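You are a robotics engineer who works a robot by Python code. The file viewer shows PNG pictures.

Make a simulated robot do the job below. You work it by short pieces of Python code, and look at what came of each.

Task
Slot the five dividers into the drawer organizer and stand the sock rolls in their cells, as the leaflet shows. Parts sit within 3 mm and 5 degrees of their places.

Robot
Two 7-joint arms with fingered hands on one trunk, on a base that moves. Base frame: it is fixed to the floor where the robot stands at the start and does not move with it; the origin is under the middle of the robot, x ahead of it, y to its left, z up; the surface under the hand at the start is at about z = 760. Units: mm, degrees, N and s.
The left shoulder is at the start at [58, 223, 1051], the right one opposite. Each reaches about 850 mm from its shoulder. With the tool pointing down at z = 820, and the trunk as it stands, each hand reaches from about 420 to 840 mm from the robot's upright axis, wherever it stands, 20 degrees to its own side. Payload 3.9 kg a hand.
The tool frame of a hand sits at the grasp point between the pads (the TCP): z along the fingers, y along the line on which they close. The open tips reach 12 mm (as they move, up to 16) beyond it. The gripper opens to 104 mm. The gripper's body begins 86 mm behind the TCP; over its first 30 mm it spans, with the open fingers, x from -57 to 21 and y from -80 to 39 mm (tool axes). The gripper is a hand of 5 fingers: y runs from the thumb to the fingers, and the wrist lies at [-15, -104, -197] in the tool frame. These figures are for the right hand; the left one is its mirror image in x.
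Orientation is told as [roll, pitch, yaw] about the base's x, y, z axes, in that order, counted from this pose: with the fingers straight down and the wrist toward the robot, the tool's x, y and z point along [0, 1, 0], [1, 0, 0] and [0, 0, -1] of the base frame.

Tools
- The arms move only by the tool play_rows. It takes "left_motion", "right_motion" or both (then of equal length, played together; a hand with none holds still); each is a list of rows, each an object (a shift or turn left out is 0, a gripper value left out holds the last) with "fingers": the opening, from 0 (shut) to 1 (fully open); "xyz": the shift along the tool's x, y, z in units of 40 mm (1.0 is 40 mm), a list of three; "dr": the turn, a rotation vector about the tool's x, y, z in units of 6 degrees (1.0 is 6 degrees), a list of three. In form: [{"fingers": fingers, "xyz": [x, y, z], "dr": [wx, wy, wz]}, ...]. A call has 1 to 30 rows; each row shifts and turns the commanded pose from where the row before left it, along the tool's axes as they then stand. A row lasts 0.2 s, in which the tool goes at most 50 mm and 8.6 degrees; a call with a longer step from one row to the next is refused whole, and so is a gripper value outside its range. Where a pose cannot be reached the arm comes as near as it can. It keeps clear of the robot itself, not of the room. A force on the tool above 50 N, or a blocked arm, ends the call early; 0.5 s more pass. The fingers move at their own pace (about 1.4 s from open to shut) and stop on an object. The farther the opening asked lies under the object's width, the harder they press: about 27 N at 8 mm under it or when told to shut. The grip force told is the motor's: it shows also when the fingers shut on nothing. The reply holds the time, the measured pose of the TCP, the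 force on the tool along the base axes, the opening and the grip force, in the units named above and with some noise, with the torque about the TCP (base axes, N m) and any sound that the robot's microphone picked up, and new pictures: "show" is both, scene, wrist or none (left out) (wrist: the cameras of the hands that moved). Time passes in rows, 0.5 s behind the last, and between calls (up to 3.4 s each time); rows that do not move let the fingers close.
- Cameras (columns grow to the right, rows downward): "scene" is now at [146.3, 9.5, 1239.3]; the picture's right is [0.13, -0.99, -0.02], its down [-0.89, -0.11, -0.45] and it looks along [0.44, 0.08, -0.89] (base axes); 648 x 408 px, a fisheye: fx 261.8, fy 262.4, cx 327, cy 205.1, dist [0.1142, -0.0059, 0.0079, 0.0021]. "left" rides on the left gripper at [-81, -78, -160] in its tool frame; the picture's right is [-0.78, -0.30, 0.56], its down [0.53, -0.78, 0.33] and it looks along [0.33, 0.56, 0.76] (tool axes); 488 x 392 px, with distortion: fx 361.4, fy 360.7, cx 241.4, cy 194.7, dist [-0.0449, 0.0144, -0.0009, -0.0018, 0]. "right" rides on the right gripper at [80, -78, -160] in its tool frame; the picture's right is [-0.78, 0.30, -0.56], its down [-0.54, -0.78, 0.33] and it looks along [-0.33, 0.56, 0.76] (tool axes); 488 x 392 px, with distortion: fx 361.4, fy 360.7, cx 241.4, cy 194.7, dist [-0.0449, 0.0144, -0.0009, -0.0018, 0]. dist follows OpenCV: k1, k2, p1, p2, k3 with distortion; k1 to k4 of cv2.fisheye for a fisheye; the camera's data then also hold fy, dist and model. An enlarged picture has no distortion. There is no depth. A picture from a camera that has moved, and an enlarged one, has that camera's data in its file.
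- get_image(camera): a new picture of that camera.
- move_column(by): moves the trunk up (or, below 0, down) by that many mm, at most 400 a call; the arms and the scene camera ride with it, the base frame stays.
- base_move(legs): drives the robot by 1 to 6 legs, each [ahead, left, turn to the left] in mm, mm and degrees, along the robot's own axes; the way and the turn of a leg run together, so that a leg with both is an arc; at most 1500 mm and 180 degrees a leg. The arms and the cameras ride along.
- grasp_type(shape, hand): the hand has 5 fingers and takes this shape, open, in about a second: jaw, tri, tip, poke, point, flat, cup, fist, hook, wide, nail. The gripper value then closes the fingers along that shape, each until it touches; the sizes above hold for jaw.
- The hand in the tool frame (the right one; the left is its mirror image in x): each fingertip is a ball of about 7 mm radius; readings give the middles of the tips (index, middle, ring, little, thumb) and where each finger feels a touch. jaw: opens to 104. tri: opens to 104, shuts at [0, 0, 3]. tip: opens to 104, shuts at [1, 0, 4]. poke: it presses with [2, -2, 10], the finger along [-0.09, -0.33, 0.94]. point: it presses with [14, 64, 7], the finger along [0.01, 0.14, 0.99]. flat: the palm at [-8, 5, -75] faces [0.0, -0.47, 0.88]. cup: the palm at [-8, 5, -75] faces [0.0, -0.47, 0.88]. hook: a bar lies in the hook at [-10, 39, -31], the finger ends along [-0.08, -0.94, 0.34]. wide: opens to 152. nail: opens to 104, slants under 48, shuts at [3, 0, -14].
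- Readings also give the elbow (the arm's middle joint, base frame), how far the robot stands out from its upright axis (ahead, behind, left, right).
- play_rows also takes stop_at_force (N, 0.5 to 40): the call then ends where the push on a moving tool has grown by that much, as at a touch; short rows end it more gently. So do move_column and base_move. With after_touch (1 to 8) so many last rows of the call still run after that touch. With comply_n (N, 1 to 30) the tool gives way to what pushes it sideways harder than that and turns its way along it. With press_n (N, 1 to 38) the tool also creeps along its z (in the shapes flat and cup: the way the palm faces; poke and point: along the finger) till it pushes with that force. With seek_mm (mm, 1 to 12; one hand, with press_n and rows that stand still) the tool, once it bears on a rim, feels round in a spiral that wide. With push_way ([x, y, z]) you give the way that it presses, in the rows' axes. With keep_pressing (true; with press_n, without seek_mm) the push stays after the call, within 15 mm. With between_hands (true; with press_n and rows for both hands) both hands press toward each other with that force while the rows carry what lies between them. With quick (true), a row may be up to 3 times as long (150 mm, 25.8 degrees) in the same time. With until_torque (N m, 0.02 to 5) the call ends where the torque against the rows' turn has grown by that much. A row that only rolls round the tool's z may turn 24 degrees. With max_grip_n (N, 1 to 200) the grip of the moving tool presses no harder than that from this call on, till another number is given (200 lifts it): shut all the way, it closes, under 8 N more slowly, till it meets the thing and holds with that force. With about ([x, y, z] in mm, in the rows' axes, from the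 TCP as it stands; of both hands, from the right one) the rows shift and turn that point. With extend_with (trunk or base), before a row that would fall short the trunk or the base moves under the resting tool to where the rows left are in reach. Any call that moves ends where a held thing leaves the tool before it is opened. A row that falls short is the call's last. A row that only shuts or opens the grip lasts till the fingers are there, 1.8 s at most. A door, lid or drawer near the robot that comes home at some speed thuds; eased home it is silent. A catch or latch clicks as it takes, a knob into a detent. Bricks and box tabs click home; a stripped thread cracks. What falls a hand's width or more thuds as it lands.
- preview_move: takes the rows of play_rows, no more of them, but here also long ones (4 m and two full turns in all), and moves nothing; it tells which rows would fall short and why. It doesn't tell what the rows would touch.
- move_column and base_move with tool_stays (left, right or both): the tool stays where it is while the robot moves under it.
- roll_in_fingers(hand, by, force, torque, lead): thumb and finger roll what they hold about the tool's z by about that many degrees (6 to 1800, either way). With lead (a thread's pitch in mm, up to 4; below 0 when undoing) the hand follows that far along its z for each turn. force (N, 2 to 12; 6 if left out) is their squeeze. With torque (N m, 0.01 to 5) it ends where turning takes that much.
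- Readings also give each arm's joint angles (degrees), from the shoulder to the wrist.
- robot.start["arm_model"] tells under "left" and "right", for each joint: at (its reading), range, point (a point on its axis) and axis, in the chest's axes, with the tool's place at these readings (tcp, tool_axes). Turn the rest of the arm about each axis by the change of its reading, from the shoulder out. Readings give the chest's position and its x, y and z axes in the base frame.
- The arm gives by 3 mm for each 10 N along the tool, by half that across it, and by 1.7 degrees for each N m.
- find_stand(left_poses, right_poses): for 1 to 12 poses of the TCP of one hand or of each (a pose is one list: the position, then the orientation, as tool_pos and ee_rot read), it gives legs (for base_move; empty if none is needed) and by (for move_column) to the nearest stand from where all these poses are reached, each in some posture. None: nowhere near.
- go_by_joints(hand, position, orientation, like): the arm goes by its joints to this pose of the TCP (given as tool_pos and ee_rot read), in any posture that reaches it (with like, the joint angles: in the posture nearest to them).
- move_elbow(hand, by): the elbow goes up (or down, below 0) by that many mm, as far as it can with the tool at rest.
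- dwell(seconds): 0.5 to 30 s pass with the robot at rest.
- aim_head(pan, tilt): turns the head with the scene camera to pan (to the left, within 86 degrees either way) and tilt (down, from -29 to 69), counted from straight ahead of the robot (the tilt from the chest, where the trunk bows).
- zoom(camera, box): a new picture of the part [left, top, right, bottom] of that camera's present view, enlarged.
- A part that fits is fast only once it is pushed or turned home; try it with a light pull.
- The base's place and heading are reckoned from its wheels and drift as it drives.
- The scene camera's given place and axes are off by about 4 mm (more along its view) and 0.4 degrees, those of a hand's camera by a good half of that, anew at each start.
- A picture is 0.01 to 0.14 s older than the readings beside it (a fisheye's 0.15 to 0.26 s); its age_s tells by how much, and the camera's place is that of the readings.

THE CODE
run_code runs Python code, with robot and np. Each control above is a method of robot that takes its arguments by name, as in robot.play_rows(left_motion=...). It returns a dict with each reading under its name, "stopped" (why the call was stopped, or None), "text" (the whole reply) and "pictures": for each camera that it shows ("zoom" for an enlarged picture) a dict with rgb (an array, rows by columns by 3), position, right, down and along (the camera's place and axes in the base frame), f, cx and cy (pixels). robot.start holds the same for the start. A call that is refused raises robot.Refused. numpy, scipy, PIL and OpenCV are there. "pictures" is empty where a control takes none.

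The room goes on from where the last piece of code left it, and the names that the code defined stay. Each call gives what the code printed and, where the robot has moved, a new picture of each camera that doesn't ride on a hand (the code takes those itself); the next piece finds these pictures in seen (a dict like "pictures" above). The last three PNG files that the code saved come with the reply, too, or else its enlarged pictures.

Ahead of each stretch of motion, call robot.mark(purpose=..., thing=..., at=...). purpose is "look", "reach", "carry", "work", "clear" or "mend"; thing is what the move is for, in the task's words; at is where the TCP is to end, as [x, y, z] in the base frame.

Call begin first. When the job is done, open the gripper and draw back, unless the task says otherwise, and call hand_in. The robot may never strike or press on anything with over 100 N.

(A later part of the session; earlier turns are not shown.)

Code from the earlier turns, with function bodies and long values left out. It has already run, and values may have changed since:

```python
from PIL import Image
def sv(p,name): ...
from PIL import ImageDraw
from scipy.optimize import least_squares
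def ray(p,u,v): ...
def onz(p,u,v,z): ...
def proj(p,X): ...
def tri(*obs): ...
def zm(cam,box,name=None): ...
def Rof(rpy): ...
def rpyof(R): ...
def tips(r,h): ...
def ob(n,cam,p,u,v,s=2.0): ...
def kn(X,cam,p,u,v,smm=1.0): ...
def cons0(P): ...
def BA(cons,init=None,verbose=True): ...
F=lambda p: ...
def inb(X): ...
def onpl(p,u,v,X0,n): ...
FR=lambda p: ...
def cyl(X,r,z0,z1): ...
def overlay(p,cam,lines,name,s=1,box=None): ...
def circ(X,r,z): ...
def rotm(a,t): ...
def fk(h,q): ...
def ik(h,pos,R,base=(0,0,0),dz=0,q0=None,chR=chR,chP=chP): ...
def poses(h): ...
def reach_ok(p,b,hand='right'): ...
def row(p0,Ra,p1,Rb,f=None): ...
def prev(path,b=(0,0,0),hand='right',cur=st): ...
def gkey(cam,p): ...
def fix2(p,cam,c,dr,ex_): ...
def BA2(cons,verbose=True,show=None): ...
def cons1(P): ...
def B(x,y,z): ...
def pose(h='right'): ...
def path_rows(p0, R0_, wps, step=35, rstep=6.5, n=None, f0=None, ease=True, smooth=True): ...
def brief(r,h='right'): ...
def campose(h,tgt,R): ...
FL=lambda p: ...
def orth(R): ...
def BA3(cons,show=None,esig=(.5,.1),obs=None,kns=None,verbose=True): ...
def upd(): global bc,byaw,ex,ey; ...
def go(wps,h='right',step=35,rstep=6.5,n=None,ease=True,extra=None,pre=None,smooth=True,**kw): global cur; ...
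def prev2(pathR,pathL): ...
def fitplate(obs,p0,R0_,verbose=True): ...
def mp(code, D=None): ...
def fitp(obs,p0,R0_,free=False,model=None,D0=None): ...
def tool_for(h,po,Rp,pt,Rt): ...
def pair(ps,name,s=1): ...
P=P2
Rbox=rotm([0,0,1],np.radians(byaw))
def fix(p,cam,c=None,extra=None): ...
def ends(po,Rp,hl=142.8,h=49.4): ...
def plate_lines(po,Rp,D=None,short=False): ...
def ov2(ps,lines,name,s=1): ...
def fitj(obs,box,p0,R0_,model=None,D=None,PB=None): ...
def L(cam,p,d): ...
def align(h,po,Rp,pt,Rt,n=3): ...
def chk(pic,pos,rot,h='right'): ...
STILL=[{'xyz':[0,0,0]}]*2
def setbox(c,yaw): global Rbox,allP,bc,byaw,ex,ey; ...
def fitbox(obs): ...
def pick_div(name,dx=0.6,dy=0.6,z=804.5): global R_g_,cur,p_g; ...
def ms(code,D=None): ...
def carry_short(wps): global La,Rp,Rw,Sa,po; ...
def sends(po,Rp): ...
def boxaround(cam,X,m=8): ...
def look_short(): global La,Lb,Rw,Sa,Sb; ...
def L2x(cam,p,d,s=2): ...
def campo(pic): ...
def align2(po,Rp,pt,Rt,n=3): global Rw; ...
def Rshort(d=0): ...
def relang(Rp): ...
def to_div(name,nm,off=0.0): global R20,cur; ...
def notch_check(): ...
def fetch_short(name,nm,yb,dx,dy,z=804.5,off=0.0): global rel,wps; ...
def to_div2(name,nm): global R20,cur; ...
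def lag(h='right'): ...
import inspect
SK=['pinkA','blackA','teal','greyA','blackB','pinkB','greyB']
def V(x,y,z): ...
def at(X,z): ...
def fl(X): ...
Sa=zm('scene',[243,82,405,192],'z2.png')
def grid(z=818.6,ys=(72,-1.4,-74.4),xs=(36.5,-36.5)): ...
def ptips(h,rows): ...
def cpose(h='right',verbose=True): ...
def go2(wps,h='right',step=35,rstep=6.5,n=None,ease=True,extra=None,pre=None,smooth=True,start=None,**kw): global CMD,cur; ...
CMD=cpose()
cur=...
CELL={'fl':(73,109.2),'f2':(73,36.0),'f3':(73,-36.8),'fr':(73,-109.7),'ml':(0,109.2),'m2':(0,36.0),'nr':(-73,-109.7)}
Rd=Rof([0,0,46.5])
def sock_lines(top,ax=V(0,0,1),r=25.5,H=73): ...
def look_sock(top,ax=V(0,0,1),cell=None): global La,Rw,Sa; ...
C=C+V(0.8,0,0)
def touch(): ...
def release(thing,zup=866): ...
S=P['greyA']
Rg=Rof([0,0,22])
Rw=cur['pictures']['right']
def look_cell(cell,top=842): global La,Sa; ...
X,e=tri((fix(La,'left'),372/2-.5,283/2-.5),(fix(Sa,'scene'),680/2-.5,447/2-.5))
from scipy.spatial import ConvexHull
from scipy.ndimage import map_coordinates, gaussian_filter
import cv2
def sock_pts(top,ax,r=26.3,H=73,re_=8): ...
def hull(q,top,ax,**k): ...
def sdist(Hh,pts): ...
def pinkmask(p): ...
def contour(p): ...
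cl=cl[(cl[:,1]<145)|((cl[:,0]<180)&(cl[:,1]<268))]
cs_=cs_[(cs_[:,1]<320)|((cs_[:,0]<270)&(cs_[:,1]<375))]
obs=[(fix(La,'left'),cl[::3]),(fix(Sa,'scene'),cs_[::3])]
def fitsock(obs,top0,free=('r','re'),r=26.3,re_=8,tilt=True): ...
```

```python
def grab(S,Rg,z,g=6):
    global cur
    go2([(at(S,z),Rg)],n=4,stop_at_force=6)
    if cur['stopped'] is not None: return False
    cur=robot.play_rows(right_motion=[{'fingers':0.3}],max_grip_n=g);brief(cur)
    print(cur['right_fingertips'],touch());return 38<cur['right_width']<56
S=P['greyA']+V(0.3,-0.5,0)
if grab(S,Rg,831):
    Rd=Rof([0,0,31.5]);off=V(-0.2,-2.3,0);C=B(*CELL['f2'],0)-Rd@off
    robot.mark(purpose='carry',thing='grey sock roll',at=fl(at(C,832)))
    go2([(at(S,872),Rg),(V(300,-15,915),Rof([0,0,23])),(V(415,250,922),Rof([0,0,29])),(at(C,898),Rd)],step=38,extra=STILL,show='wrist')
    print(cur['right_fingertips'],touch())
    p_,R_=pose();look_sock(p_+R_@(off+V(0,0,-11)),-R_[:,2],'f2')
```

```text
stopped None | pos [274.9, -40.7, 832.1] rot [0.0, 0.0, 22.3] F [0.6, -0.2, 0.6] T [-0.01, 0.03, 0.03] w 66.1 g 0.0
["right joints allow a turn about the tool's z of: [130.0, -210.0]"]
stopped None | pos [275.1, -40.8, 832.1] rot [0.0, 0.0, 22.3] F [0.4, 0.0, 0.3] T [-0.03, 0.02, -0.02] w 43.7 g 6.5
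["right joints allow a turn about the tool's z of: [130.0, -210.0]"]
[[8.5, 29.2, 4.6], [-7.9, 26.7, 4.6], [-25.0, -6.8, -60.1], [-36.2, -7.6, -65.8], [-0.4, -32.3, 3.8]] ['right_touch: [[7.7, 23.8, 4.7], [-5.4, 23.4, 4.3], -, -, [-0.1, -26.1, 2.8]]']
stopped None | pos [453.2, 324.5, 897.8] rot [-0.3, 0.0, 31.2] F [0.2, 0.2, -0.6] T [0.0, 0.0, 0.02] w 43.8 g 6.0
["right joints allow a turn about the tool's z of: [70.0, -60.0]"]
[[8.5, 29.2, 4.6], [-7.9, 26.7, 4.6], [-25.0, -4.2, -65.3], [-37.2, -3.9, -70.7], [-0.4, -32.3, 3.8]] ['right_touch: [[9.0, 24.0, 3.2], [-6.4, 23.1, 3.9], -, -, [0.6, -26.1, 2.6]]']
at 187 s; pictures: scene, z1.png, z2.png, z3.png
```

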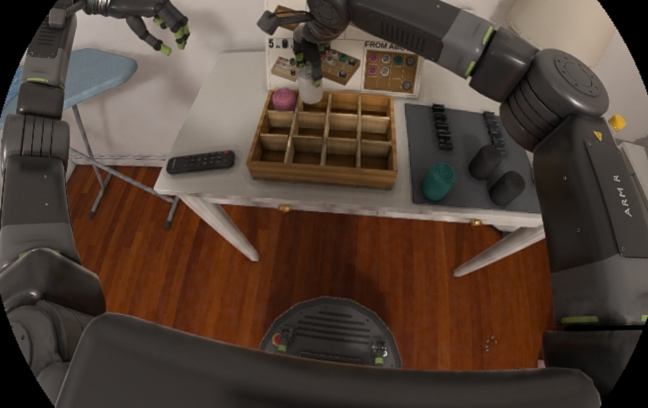

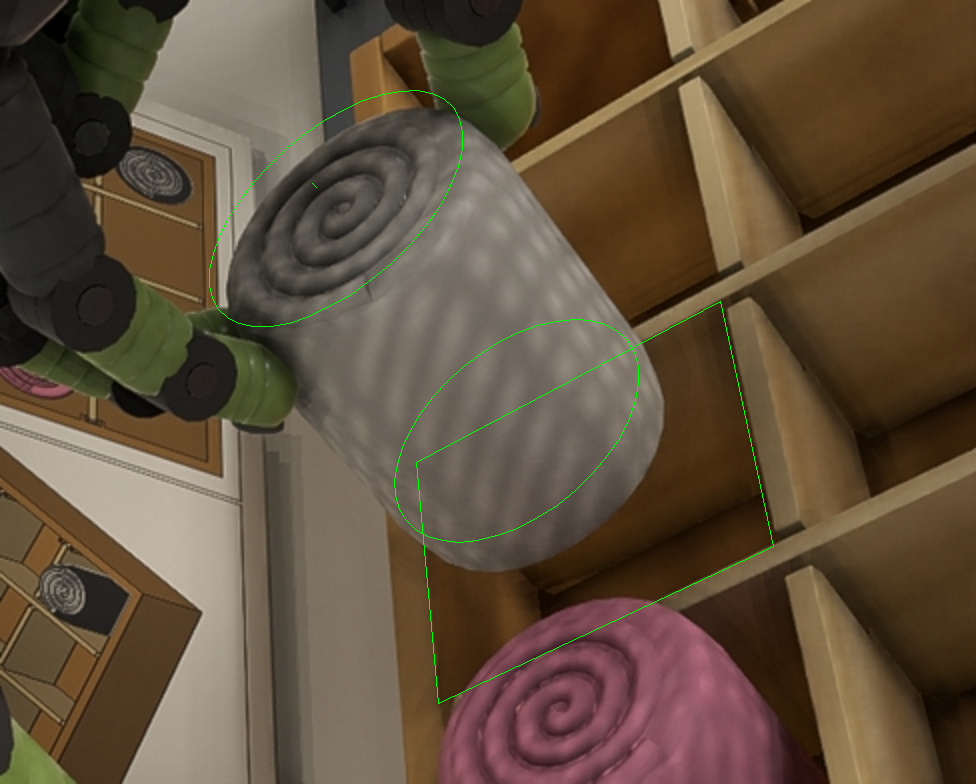

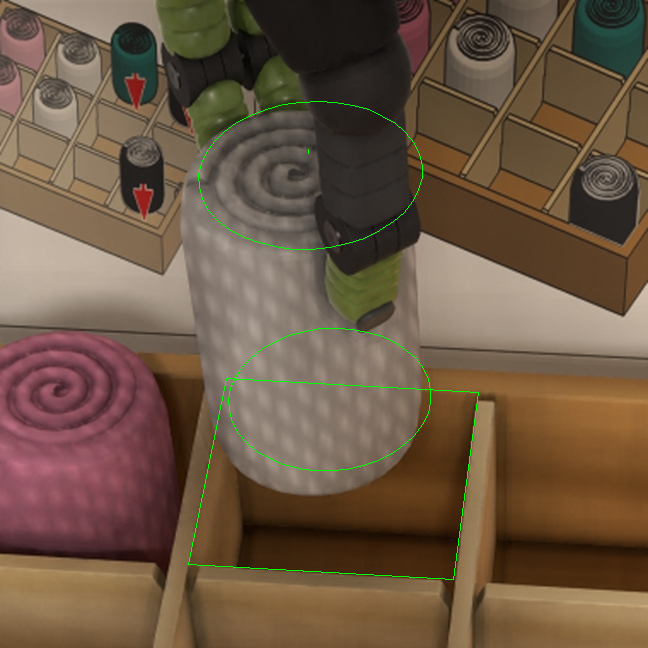

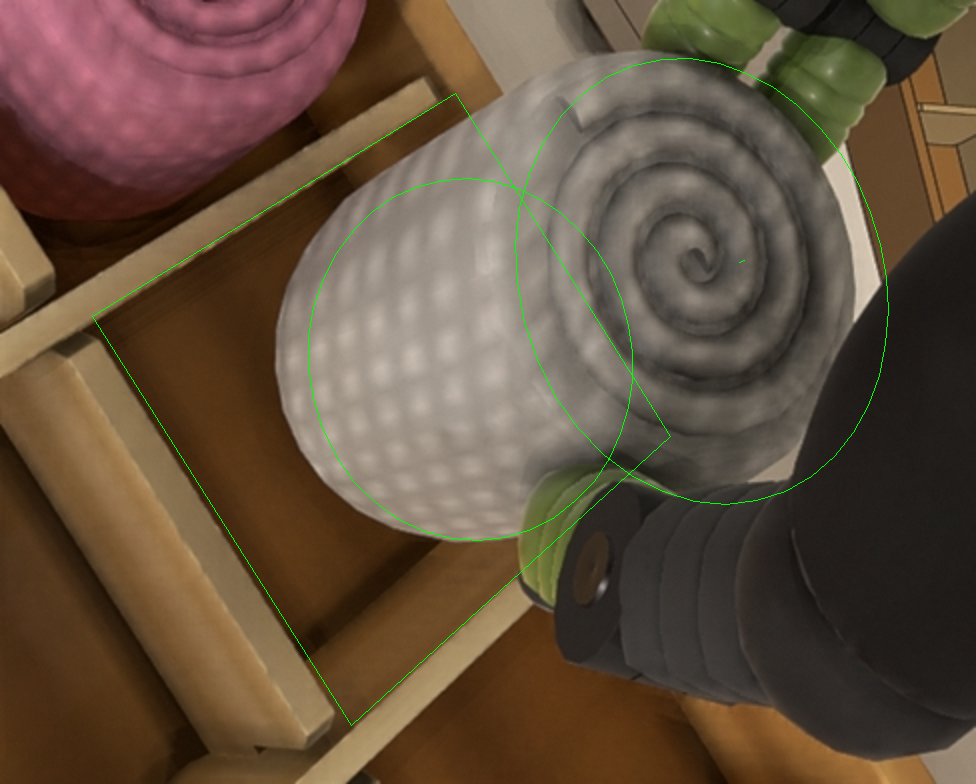

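```python
def resamp(Hh,d):
    Hc=np.vstack([Hh,Hh[:1]]);s=np.r_[0,np.cumsum(np.linalg.norm(np.diff(Hc,axis=0),axis=1))];t=np.arange(0,s[-1],d)
    pts=np.stack([np.interp(t,s,Hc[:,k]) for k in (0,1)],1);e=np.roll(pts,-1,0)-np.roll(pts,1,0);n=np.stack([e[:,1],-e[:,0]],1);return pts,n/np.linalg.norm(n,axis=1)[:,None]
def feat(p):
    a=cv2.GaussianBlur(np.asarray(p['rgb']).astype(np.float32),(0,0),1.0)+8;l=np.log(a)
    return np.stack([0.6*l.mean(2),2.0*(l[...,0]-l[...,1]),2.0*(l[...,2]-l[...,1])],2)
def autofit(views,top,ax=V(0,0,1),tilt=True,r=26.7,re_=11,H=74,wins=(5,3,1.5,1.2),draw=True,incell=None,s=2):
    top=np.array(top,float);ax=ax/ax[2];Fs=[feat(p) for _,p in views];Q=[fix(p,c) for c,p in views]
    for wmm in wins:
        obs=[]
        for q,Fe in zip(Q,Fs):
            sc=q['f']/((top-q['position'])@q['along']);Hh=hull(q,top,ax,r=r,re_=re_,H=H);pts,n=resamp(Hh,4)
            h,w=Fe.shape[:2];ok=(pts[:,0]>3)&(pts[:,0]<w-4)&(pts[:,1]>3)&(pts[:,1]<h-4);pts,n=pts[ok],n[ok]
            if incell:
                X=sock_pts(top,ax,r=r,re_=re_,H=H);A=np.concatenate([X[X[:,2]>top[2]-20]]+[X[X[:,2]>top[2]-20]-V(0,0,12)]);uv=proj(q,A);ok=sdist(uv[ConvexHull(uv).vertices],pts)<1.0;pts,n=pts[ok],n[ok]
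            c0=proj(q,(top-ax*14)[None])[0];ref=np.median(Fe[int(c0[1])-8:int(c0[1])+8,int(c0[0])-8:int(c0[0])+8].reshape(-1,3),0)
            t=np.arange(-wmm*sc,wmm*sc+.01,0.5);sm=lambda o:np.stack([map_coordinates(Fe[...,k],[pts[:,1,None]+n[:,1,None]*(t+o),pts[:,0,None]+n[:,0,None]*(t+o)],order=1,mode='nearest') for k in range(3)],2)
            a,b=sm(-1.5),sm(1.5);inn=sm(-4);g=np.linalg.norm(a-b,axis=2)*np.exp(-np.sum((inn-ref)[...,1:]**2,2)/0.12)*np.exp(-np.maximum(0,np.abs(inn-ref)[...,0]-0.35)**2/0.03)
            j=g.argmax(1);good=(g.max(1)>0.09)&(j>0)&(j<len(t)-1);obs.append((q,(pts+n*t[j][:,None])[good]))
        def res(x):
            a_=V(x[3]*tilt,x[4]*tilt,1)
            return np.concatenate([sdist(hull(q,x[:3],a_,r=r,re_=re_,H=H),pts)*((x[:3]-q['position'])@q['along'])/q['f'] for q,pts in obs]+[1e-2*x[3:]])
        so=least_squares(res,np.r_[top,ax[:2]],loss='cauchy',f_scale=0.7,x_scale=[1,1,1,.02,.02]);top=so.x[:3];ax=V(so.x[3]*tilt,so.x[4]*tilt,1)
    foot=top-ax/np.linalg.norm(ax)*H
    print('top',inb(top),'foot',inb(foot),'tilt',np.degrees(ax[:2]).round(1),'mad',np.median(np.abs(res(so.x))).round(2),[len(o[1]) for o in obs])
    if draw:
        ims=[]
        for (c,p),(q,pts) in zip(views,obs):
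            im=Image.fromarray(np.asarray(p['rgb']).astype(np.uint8));d=ImageDraw.Draw(im);Hh=hull(q,top,ax,r=r,re_=re_,H=H)
            d.line([tuple(x) for x in np.vstack([Hh,Hh[:1]])],fill='lime')
            for u,v in pts: d.ellipse([u-1,v-1,u+1,v+1],fill='red')
            if incell or draw!=True:
                x,y=CELL[incell or draw];d.line([tuple(z) for z in proj(q,np.array([B(x+a,y+b,818.6) for a,b in ((-34,-34),(34,-34),(34,34),(-34,34),(-34,-34))]))],fill='cyan')
            ims.append(im)
        W=Image.new('RGB',(sum(i.width for i in ims),max(i.height for i in ims)));o=0
        for i in ims: W.paste(i,(o,0));o+=i.width
        W.save('z1.png')
    return top,foot
p_,R_=pose()
top,foot=autofit([('left',La),('scene',Sa),('right',Rw)],p_+R_@V(1,-2,-7),draw='f2')
print('tcp',inb(p_),'top in tool',(R_.T@(top-p_)).round(1),'foot in tool',(R_.T@(foot-p_)).round(1));cpose()
```

```text
top [ 72.6  40.5 905.3] foot [ 71.9  39.3 831.3] tilt [0.5 1. ] mad 0.34 [125, 198, 177]
tcp [ 76.   37.9 897.8] top in tool [ 3.9 -1.7 -7.6] foot in tool [ 3.6 -2.9 66.4]
cmd [452.2 324.1 897.4] [ 2.000e-02 -6.000e-02  3.149e+01] meas-cmd [1.  0.4 0.4] n 25 res 0.78
at 187 s; pictures: scene, z1.png
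```

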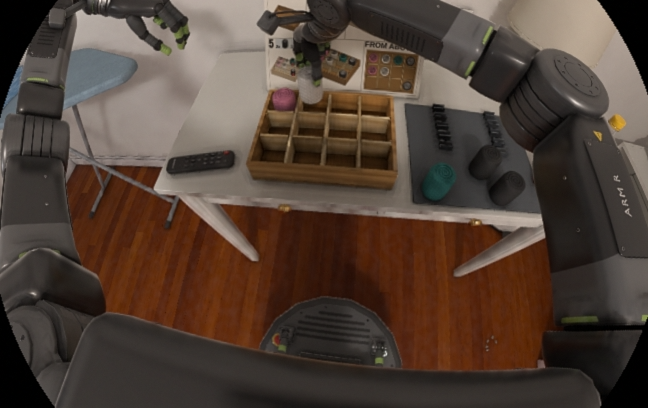

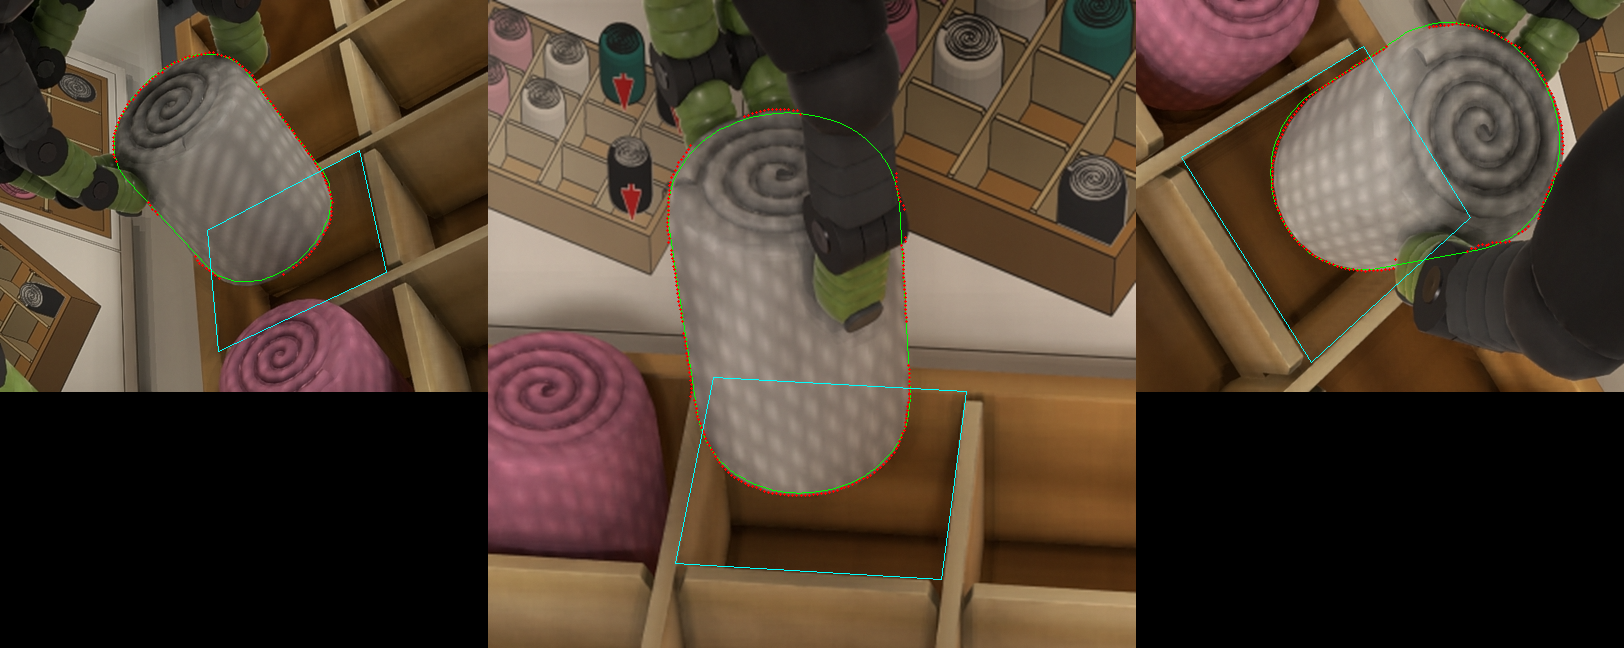

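```python
CELL={'fl':(73,109.5),'f2':(73,36.1),'f3':(73,-36.8),'fr':(73,-109.5),'ml':(0,109.5),'m2':(0,36.1),'nr':(-73,-109.5)}
def lower(cell,foot,Rd,extra_dn=1.5):
    global C,La,Sa,Rw
    p_,R_=pose();pc,Rc=cpose('right',False);ft=R_.T@(foot-p_)
    C=B(*CELL[cell],768.5)-Rd@ft-0.3*(p_-pc)*V(1,1,0)
    go2([(C+V(0,0,35),Rd),(C-V(0,0,extra_dn),Rd)],start=(pc,Rc),n=8,ease=False,stop_at_force=2,extra=STILL)
    print(cur['right_fingertips'],touch(),inb(pose()[0]),inb(C))
def shots(top,cams=('left','scene','right')):
    X=sock_pts(top,V(0,0,1))[::7];X=np.concatenate([X,X+V(9,9,0),X-V(9,9,0)]);return [(c,zm(c,boxaround(c,X,10))) for c in cams]
lower('f2',foot,Rd)
vw=shots(B(*CELL['f2'],842.4));top,foot=autofit(vw,B(*CELL['f2'],842.4),incell='f2')
```

```text
stopped stopped in row 9 (right hand): the force on the tool changed by as much as was asked; the commanded pose now lies on the row's line, as far along as the tool got | pos [454.4, 319.4, 834.5] rot [-0.3, 0.0, 31.6] F [0.3, 1.6, 0.2] T [0.0, -0.04, -0.03] w 43.5 g 6.4
["right joints allow a turn about the tool's z of: [70.0, -60.0]", "stopped in row 9 (right hand): the force on the tool changed by as much as was asked; the commanded pose now lies on the row's line, as far along as the tool got"]
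[[7.8, 28.2, 4.8], [-7.9, 26.7, 4.6], [-25.0, -4.2, -65.3], [-37.2, -3.9, -70.7], [-0.4, -32.3, 3.8]] ['right_touch: [[8.4, 22.7, 4.0], [-6.4, 22.3, 3.9], -, -, [0.3, -25.8, 3.3]]'] [ 77.1  32.8 834.5] [ 77.   34.3 834.9]
top [ 80.2  33.3 842.3] foot [ 68.8  33.6 769.2] tilt [8.9 0. ] mad 0.37 [45, 62, 99]
at 190 s; pictures: scene, z1.png
```

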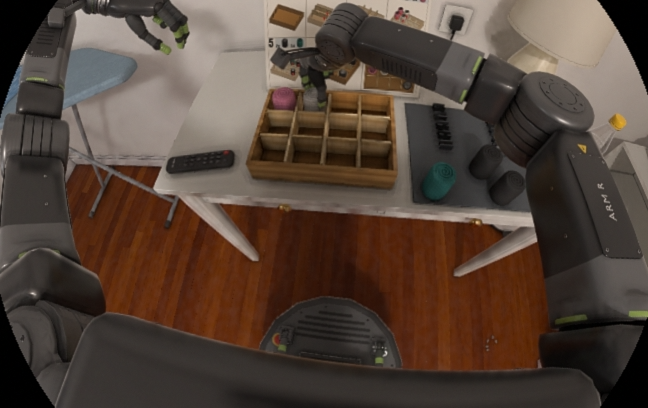

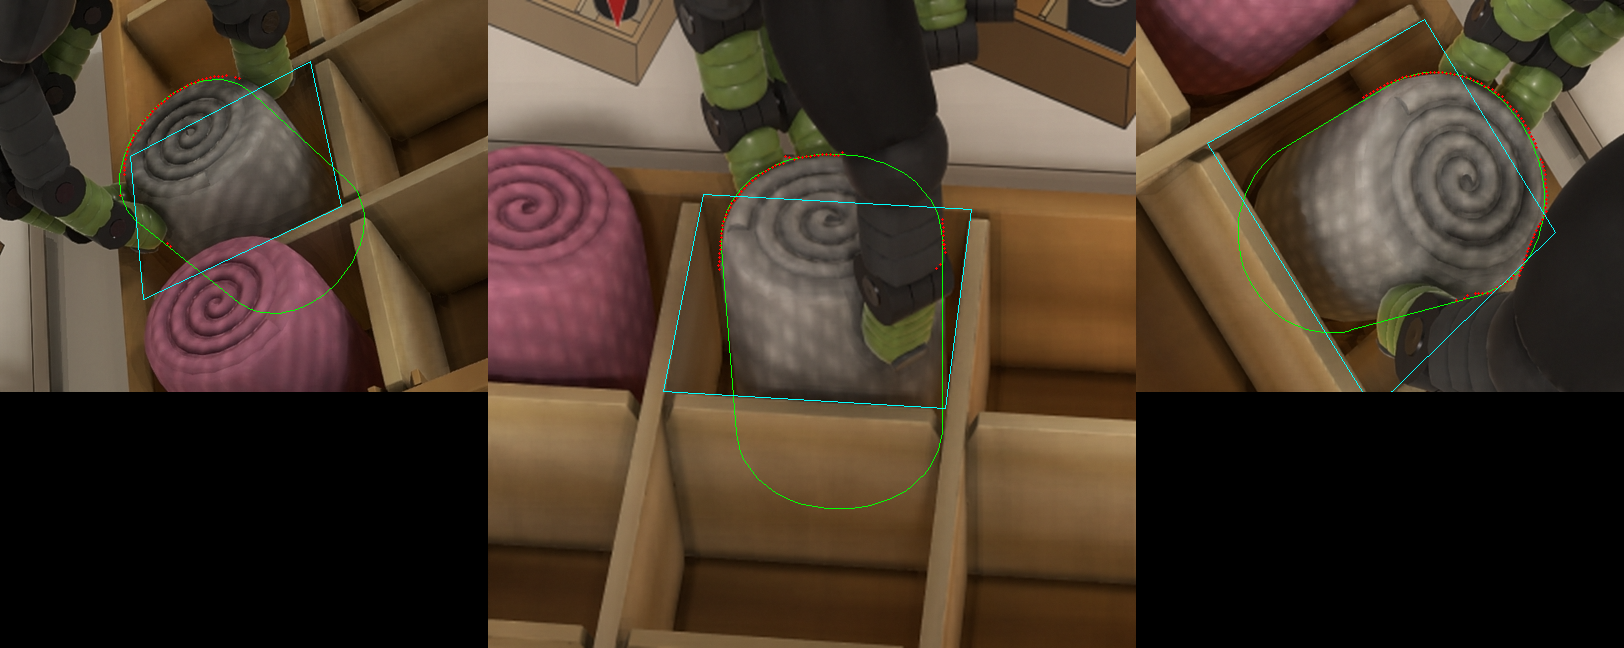

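```python
X,e=tri((fix(vw[0][1],'left'),192,130),(fix(vw[1][1],'scene'),829-488,217),(fix(vw[2][1],'right'),1465-1136,182));print('spiral',inb(X),e)
src=inspect.getsource(autofit)
src=src.replace("""X=sock_pts(top,ax,r=r,re_=re_,H=H);A=np.concatenate([X[X[:,2]>top[2]-20]]+[X[X[:,2]>top[2]-20]-V(0,0,12)]);uv=proj(q,A);ok=sdist(uv[ConvexHull(uv).vertices],pts)<1.0;pts,n=pts[ok],n[ok]""",
"""X=sock_pts(top,ax,r=r,re_=re_,H=H);x_,y_=CELL[incell];A=np.concatenate([X[X[:,2]>top[2]-20],np.array([B(x_+a,y_+b,818.6) for a,b in ((-31,-31),(31,-31),(31,31),(-31,31))])]);uv=proj(q,A);ok=sdist(uv[ConvexHull(uv).vertices],pts)<1.0;pts,n=pts[ok],n[ok]""")
exec(src);AF_SRC=src
autofit(vw,X+V(0,0,2.5),incell='f2',tilt=False)
top,foot=autofit(vw,X+V(0,0,2.5),incell='f2',wins=(3,2,1.5,1.2))
p_,R_=pose();print((R_.T@(top-p_)).round(1));cpose()
sv(vw[1][1],'z2.png');sv(vw[2][1],'z3.png')
```

```text
spiral [ 73.9  33.  841.6] [1.1, 0.3, 0.9]
top [ 74.6  33.6 842.8] foot [ 74.6  33.6 768.8] tilt [0. 0.] mad 0.19 [85, 95, 68]
top [ 74.6  34.1 842.8] foot [ 74.6  32.5 768.8] tilt [-0.   1.3] mad 0.22 [85, 91, 73]
[ 2.3 -1.4 -8.3]
cmd [454.9 319.7 835.1] [-0.23 -0.11 31.65] meas-cmd [-0.5 -0.3 -0.6] n 25 res 0.78
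at 190 s; pictures: scene, z1.png, z2.png, z3.png
```

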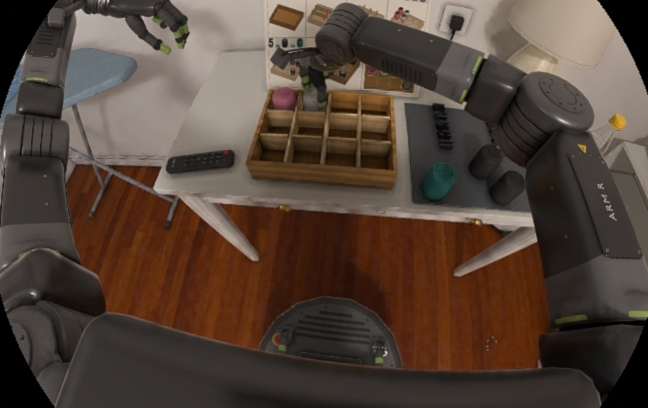

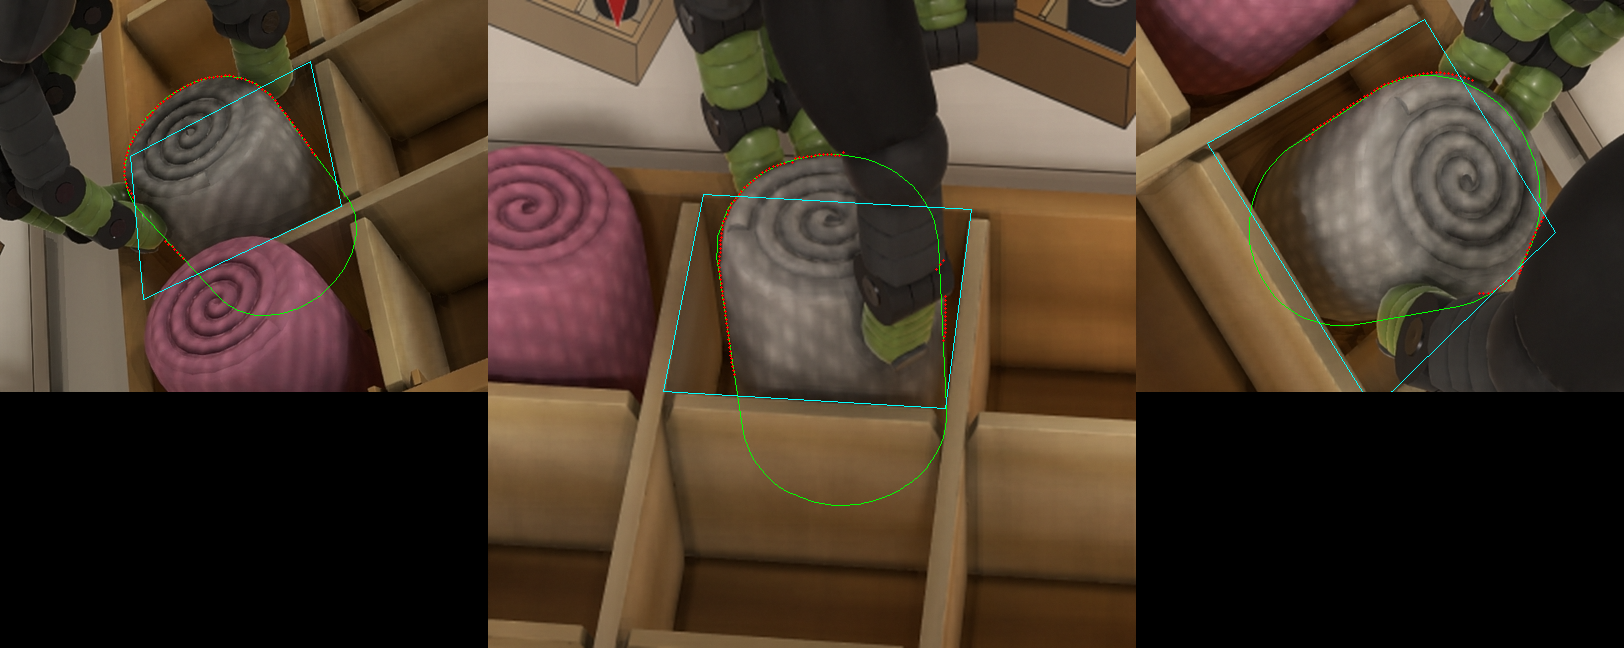

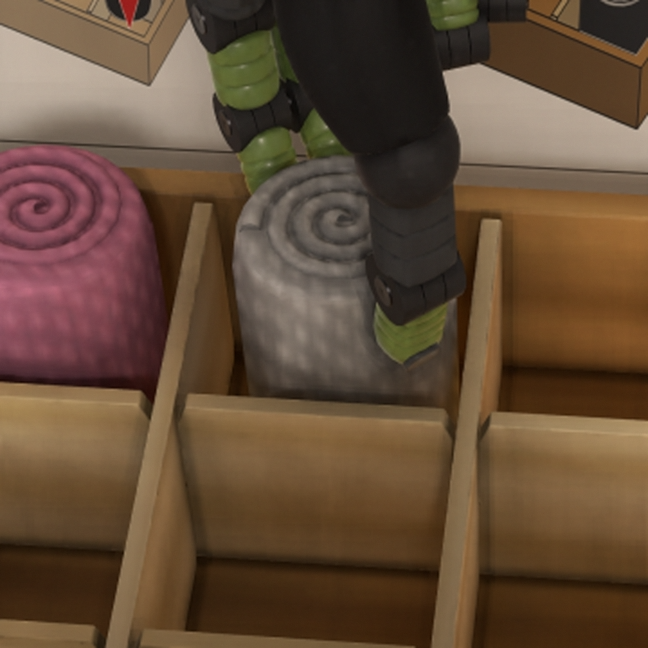

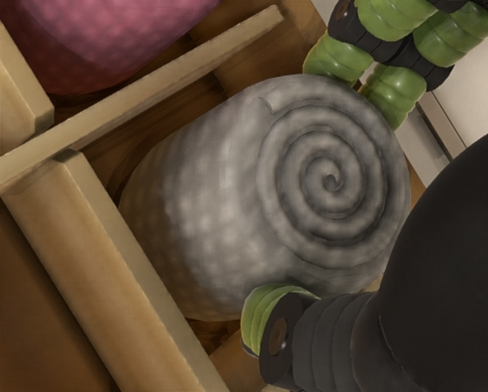

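```python
def shift_held(d,up=2.0,dn=0.3):
    global cur
    p,R=pose();d=Rbox@V(d[0],d[1],0)
    rows=[row(p,R,p+V(0,0,up)+0.3*d,R),row(p,R,p+0.7*d,R),row(p,R,p-V(0,0,up+dn),R)]+STILL+STILL[:1]
    cur=robot.play_rows(right_motion=rows);brief(cur);print(cur['right_fingertips'],inb(pose()[0]))
shift_held((-1.5,3.0))
vw=shots(B(*CELL['f2'],842.4));autofit(vw,B(*CELL['f2'],842.4),incell='f2',tilt=False,wins=(3,2,1.5,1.2));top,foot=autofit(vw,B(*CELL['f2'],842.4),incell='f2',wins=(3,2,1.5,1.2))
```

```text
stopped None | pos [453.2, 321.9, 835.1] rot [-0.3, 0.0, 31.6] F [0.8, -0.8, 0.5] T [0.02, -0.03, 0.02] w 43.5 g 5.7
["right joints allow a turn about the tool's z of: [70.0, -60.0]"]
[[7.8, 28.2, 4.8], [-7.9, 26.7, 4.6], [-25.0, -4.2, -65.3], [-37.2, -3.9, -70.7], [-0.4, -32.3, 3.8]] [ 75.9  35.3 835.1]
top [ 72.4  36.2 842.4] foot [ 72.4  36.2 768.4] tilt [0. 0.] mad 0.37 [83, 100, 88]
top [ 72.4  34.1 842.1] foot [ 73.2  38.9 768.2] tilt [-0.5 -3.7] mad 0.37 [82, 85, 104]
at 191 s; pictures: scene, z1.png
```

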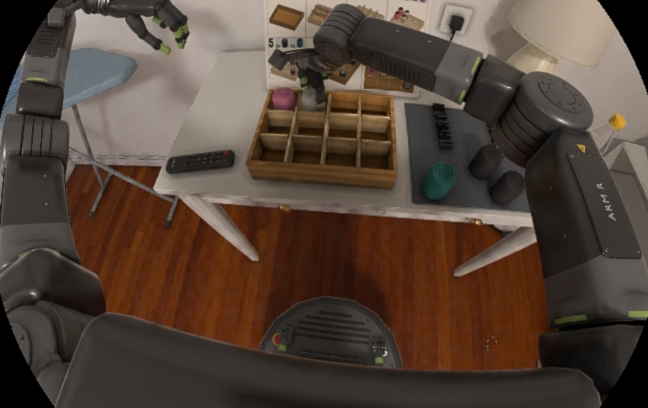

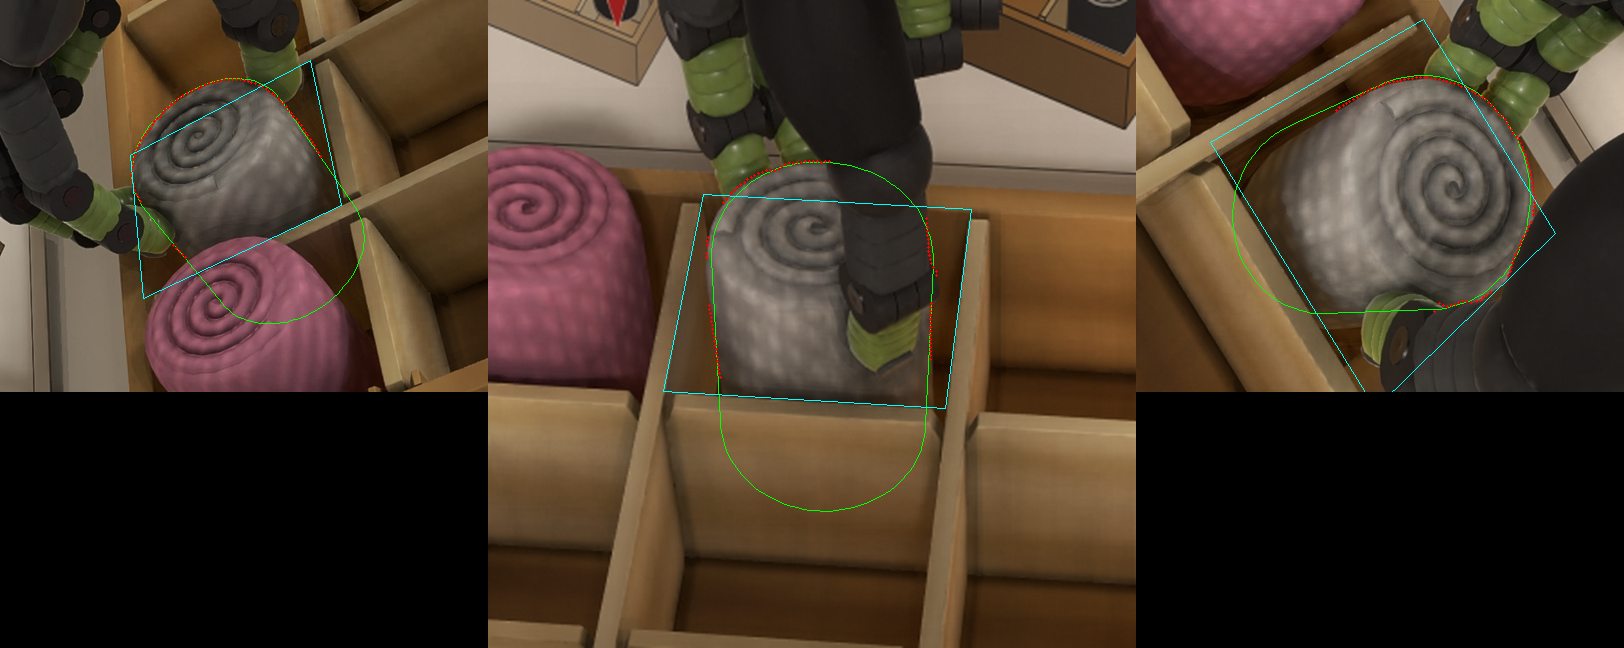

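```python
T=B(72.4,36.4,842.4)
for i,(c,p) in enumerate(vw):
    q=fix(p,c);a=np.asarray(p['rgb']).astype(np.float32);a=(255*(a/255)**0.6).astype(np.uint8)
    im=Image.fromarray(a).resize((a.shape[1]*2,a.shape[0]*2),Image.BICUBIC);d=ImageDraw.Draw(im);Hh=(hull(q,T,V(0,0,1),r=26.7,re_=11,H=74)+.5)*2
    d.line([tuple(x) for x in np.vstack([Hh,Hh[:1]])],fill='lime');im.save(f'z{i+1}.png')
```

```text
at 191 s; pictures: z1.png, z2.png, z3.png
```

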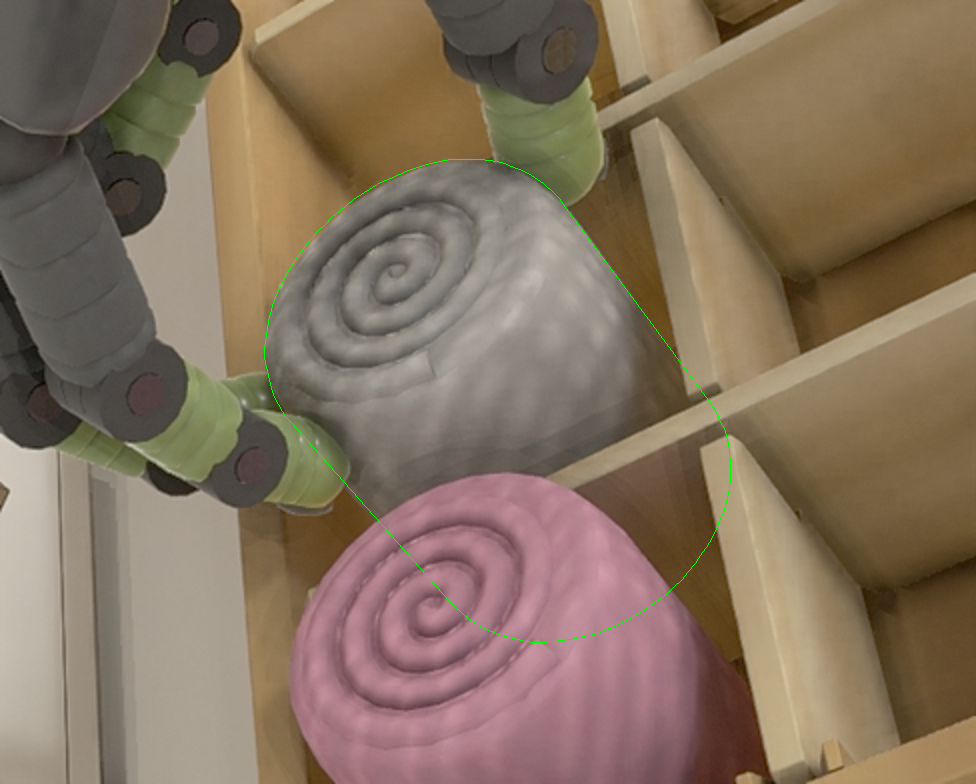

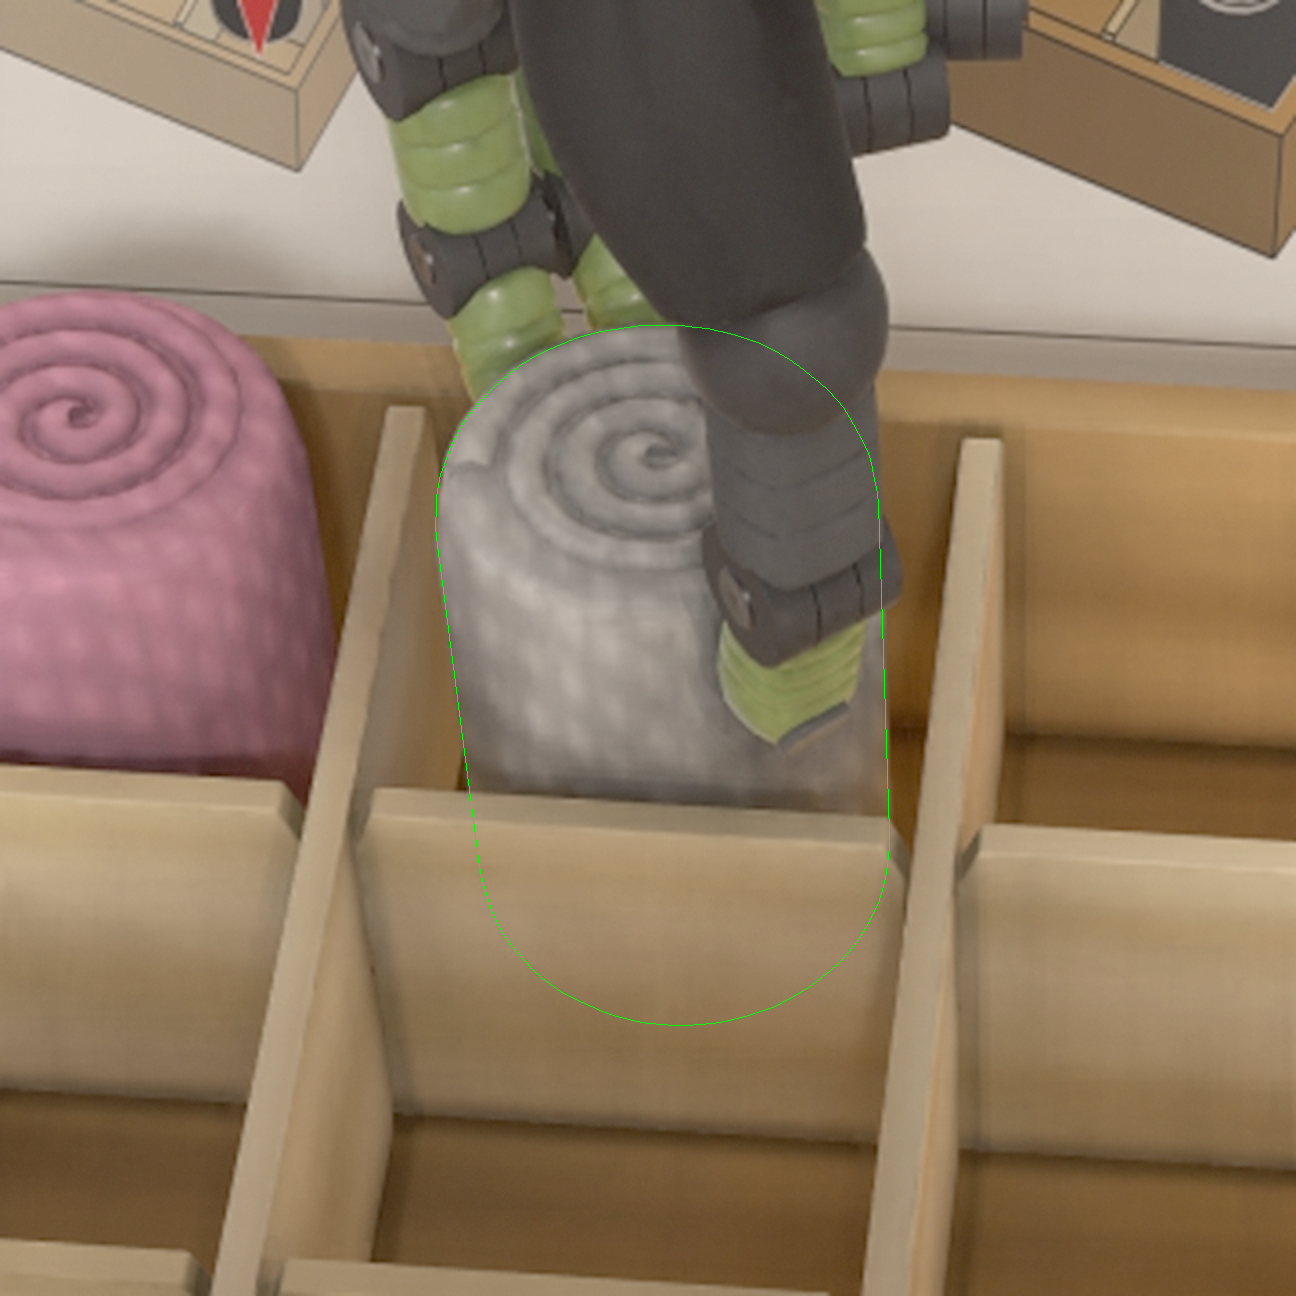

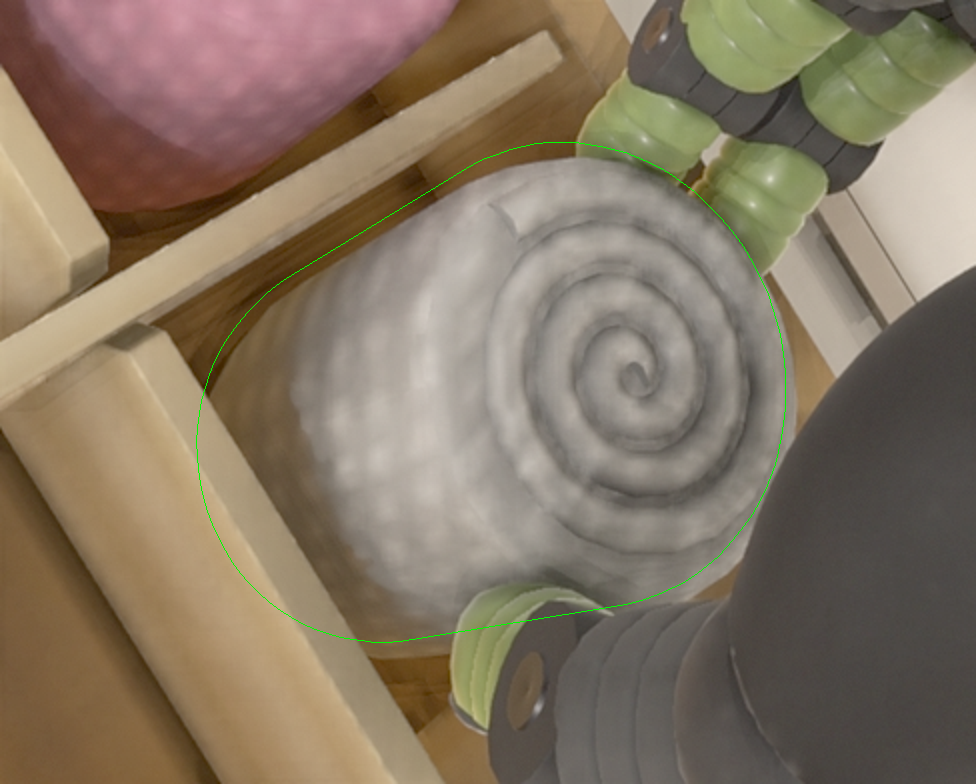

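```python
release('grey sock roll',zup=862)
offg=V(2.6,-1.8,0)
S=B(73.4,106.6,0)-Rd@offg
robot.mark(purpose='mend',thing='pink sock roll: centre it in its cell',at=fl(at(S,834)))
go2([(at(0.5*(S+CMD[0]),866),Rd,0.64),(at(S,861),Rd,0.64)],start=CMD,n=4)
ok=grab(S,Rd,834)
vw=shots(B(*CELL['fl'],842.4));top,foot=autofit(vw[:2],B(73.4,106.6,842.4),incell='fl',tilt=False,wins=(3,2,1.5,1.2));top2,foot2=autofit(vw[:2],top,incell='fl',wins=(2,1.5,1.2))
p_,R_=pose();print(inb(p_),(R_.T@(top-p_)).round(1))
```

```text
stopped None | pos [453.3, 321.4, 861.7] rot [-0.3, 0.0, 31.6] F [-0.1, 0.6, -1.0] T [-0.02, -0.03, 0.04] w 67.3 g 0.1
["right joints allow a turn about the tool's z of: [70.0, -60.0]"]
stopped None | pos [450.6, 390.8, 859.8] rot [-0.3, 0.1, 31.6] F [0.0, -0.6, 0.0] T [0.0, 0.03, 0.0] w 67.6 g 0.1
["right joints allow a turn about the tool's z of: [40.0, -40.0]"]
stopped None | pos [452.3, 392.4, 834.3] rot [0.2, -0.1, 31.7] F [-0.4, 0.7, 0.7] T [0.03, 0.03, 0.0] w 67.6 g 0.0
["right joints allow a turn about the tool's z of: [40.0, -40.0]"]
stopped None | pos [452.3, 392.0, 834.3] rot [0.2, -0.1, 31.7] F [0.2, 0.1, -0.3] T [0.01, -0.02, 0.01] w 42.6 g 5.1
["right joints allow a turn about the tool's z of: [40.0, -40.0]"]
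[[8.7, 29.3, 4.2], [-8.3, 26.9, 3.5], [-24.4, -6.9, -60.4], [-36.6, -7.4, -66.9], [-0.3, -32.5, 2.9]] ['right_touch: [[8.9, 23.6, 4.6], [-5.7, 22.0, 3.6], -, -, [-0.3, -25.5, 2.7]]']
top [ 73.1 106.5 842.6] foot [ 73.1 106.5 768.6] tilt [0. 0.] mad 0.17 [89, 102]
top [ 73.  106.5 842.6] foot [ 73.3 106.6 768.6] tilt [-0.2 -0.1] mad 0.18 [87, 101]
[ 76.9 105.4 834.3] [ 2.8 -2.7 -8.3]
at 197 s; pictures: scene, z1.png
```

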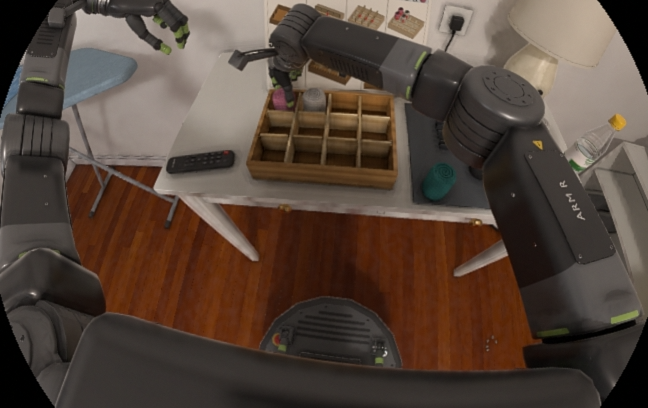

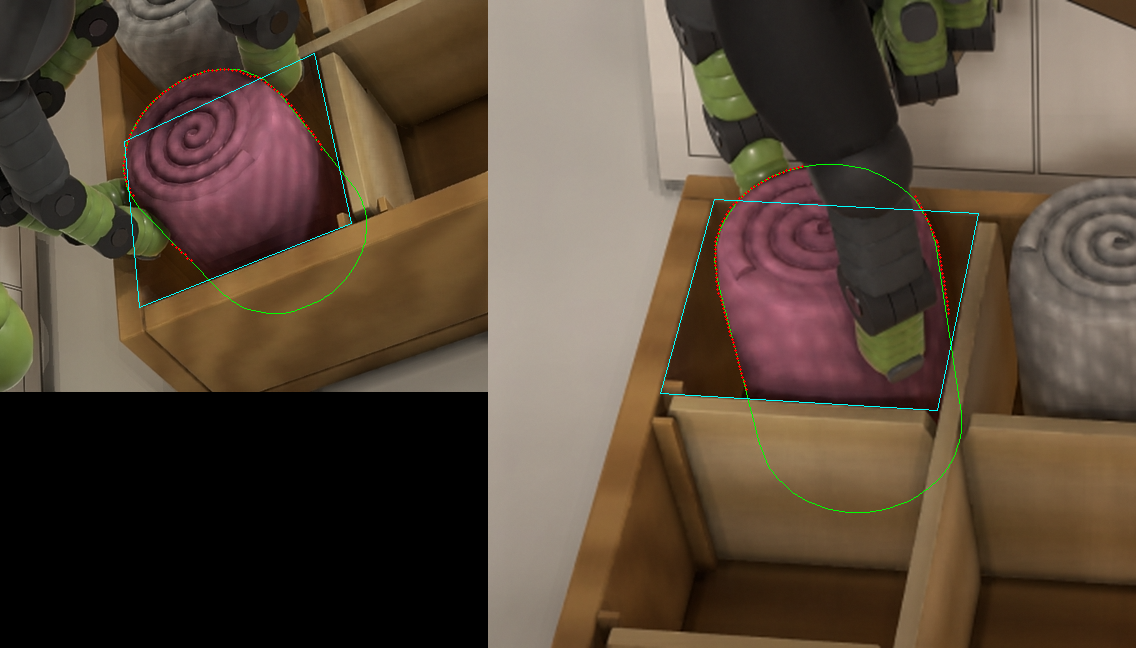

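```python
shift_held((0,3.1),up=2.5,dn=0.2)
def check(cell,cams=('left','scene')):
    global vw
    T=B(*CELL[cell],842.5);vw=shots(T,cams);top,foot=autofit(vw,T,incell=cell,tilt=False,wins=(3,2,1.5,1.2),draw=False);top2,foot2=autofit(vw,top,incell=cell,wins=(2,1.5,1.2));return top,top2,foot2
check('fl')
```

```text
stopped None | pos [451.7, 394.4, 834.7] rot [0.2, 0.0, 31.7] F [-0.7, -0.5, -0.4] T [0.01, -0.01, -0.03] w 42.8 g 5.9
["right joints allow a turn about the tool's z of: [40.0, -40.0]"]
[[8.2, 27.8, 4.4], [-8.3, 26.9, 3.5], [-25.1, -5.1, -64.6], [-36.8, -6.5, -71.2], [-1.1, -31.6, 3.3]] [ 76.4 107.8 834.7]
top [ 72.3 109.4 843.2] foot [ 72.3 109.4 769.2] tilt [0. 0.] mad 0.24 [89, 109]
top [ 72.  109.9 843.2] foot [ 73.1 108.4 769.2] tilt [-0.9  1.1] mad 0.24 [88, 109]
at 198 s; pictures: scene, z1.png
```

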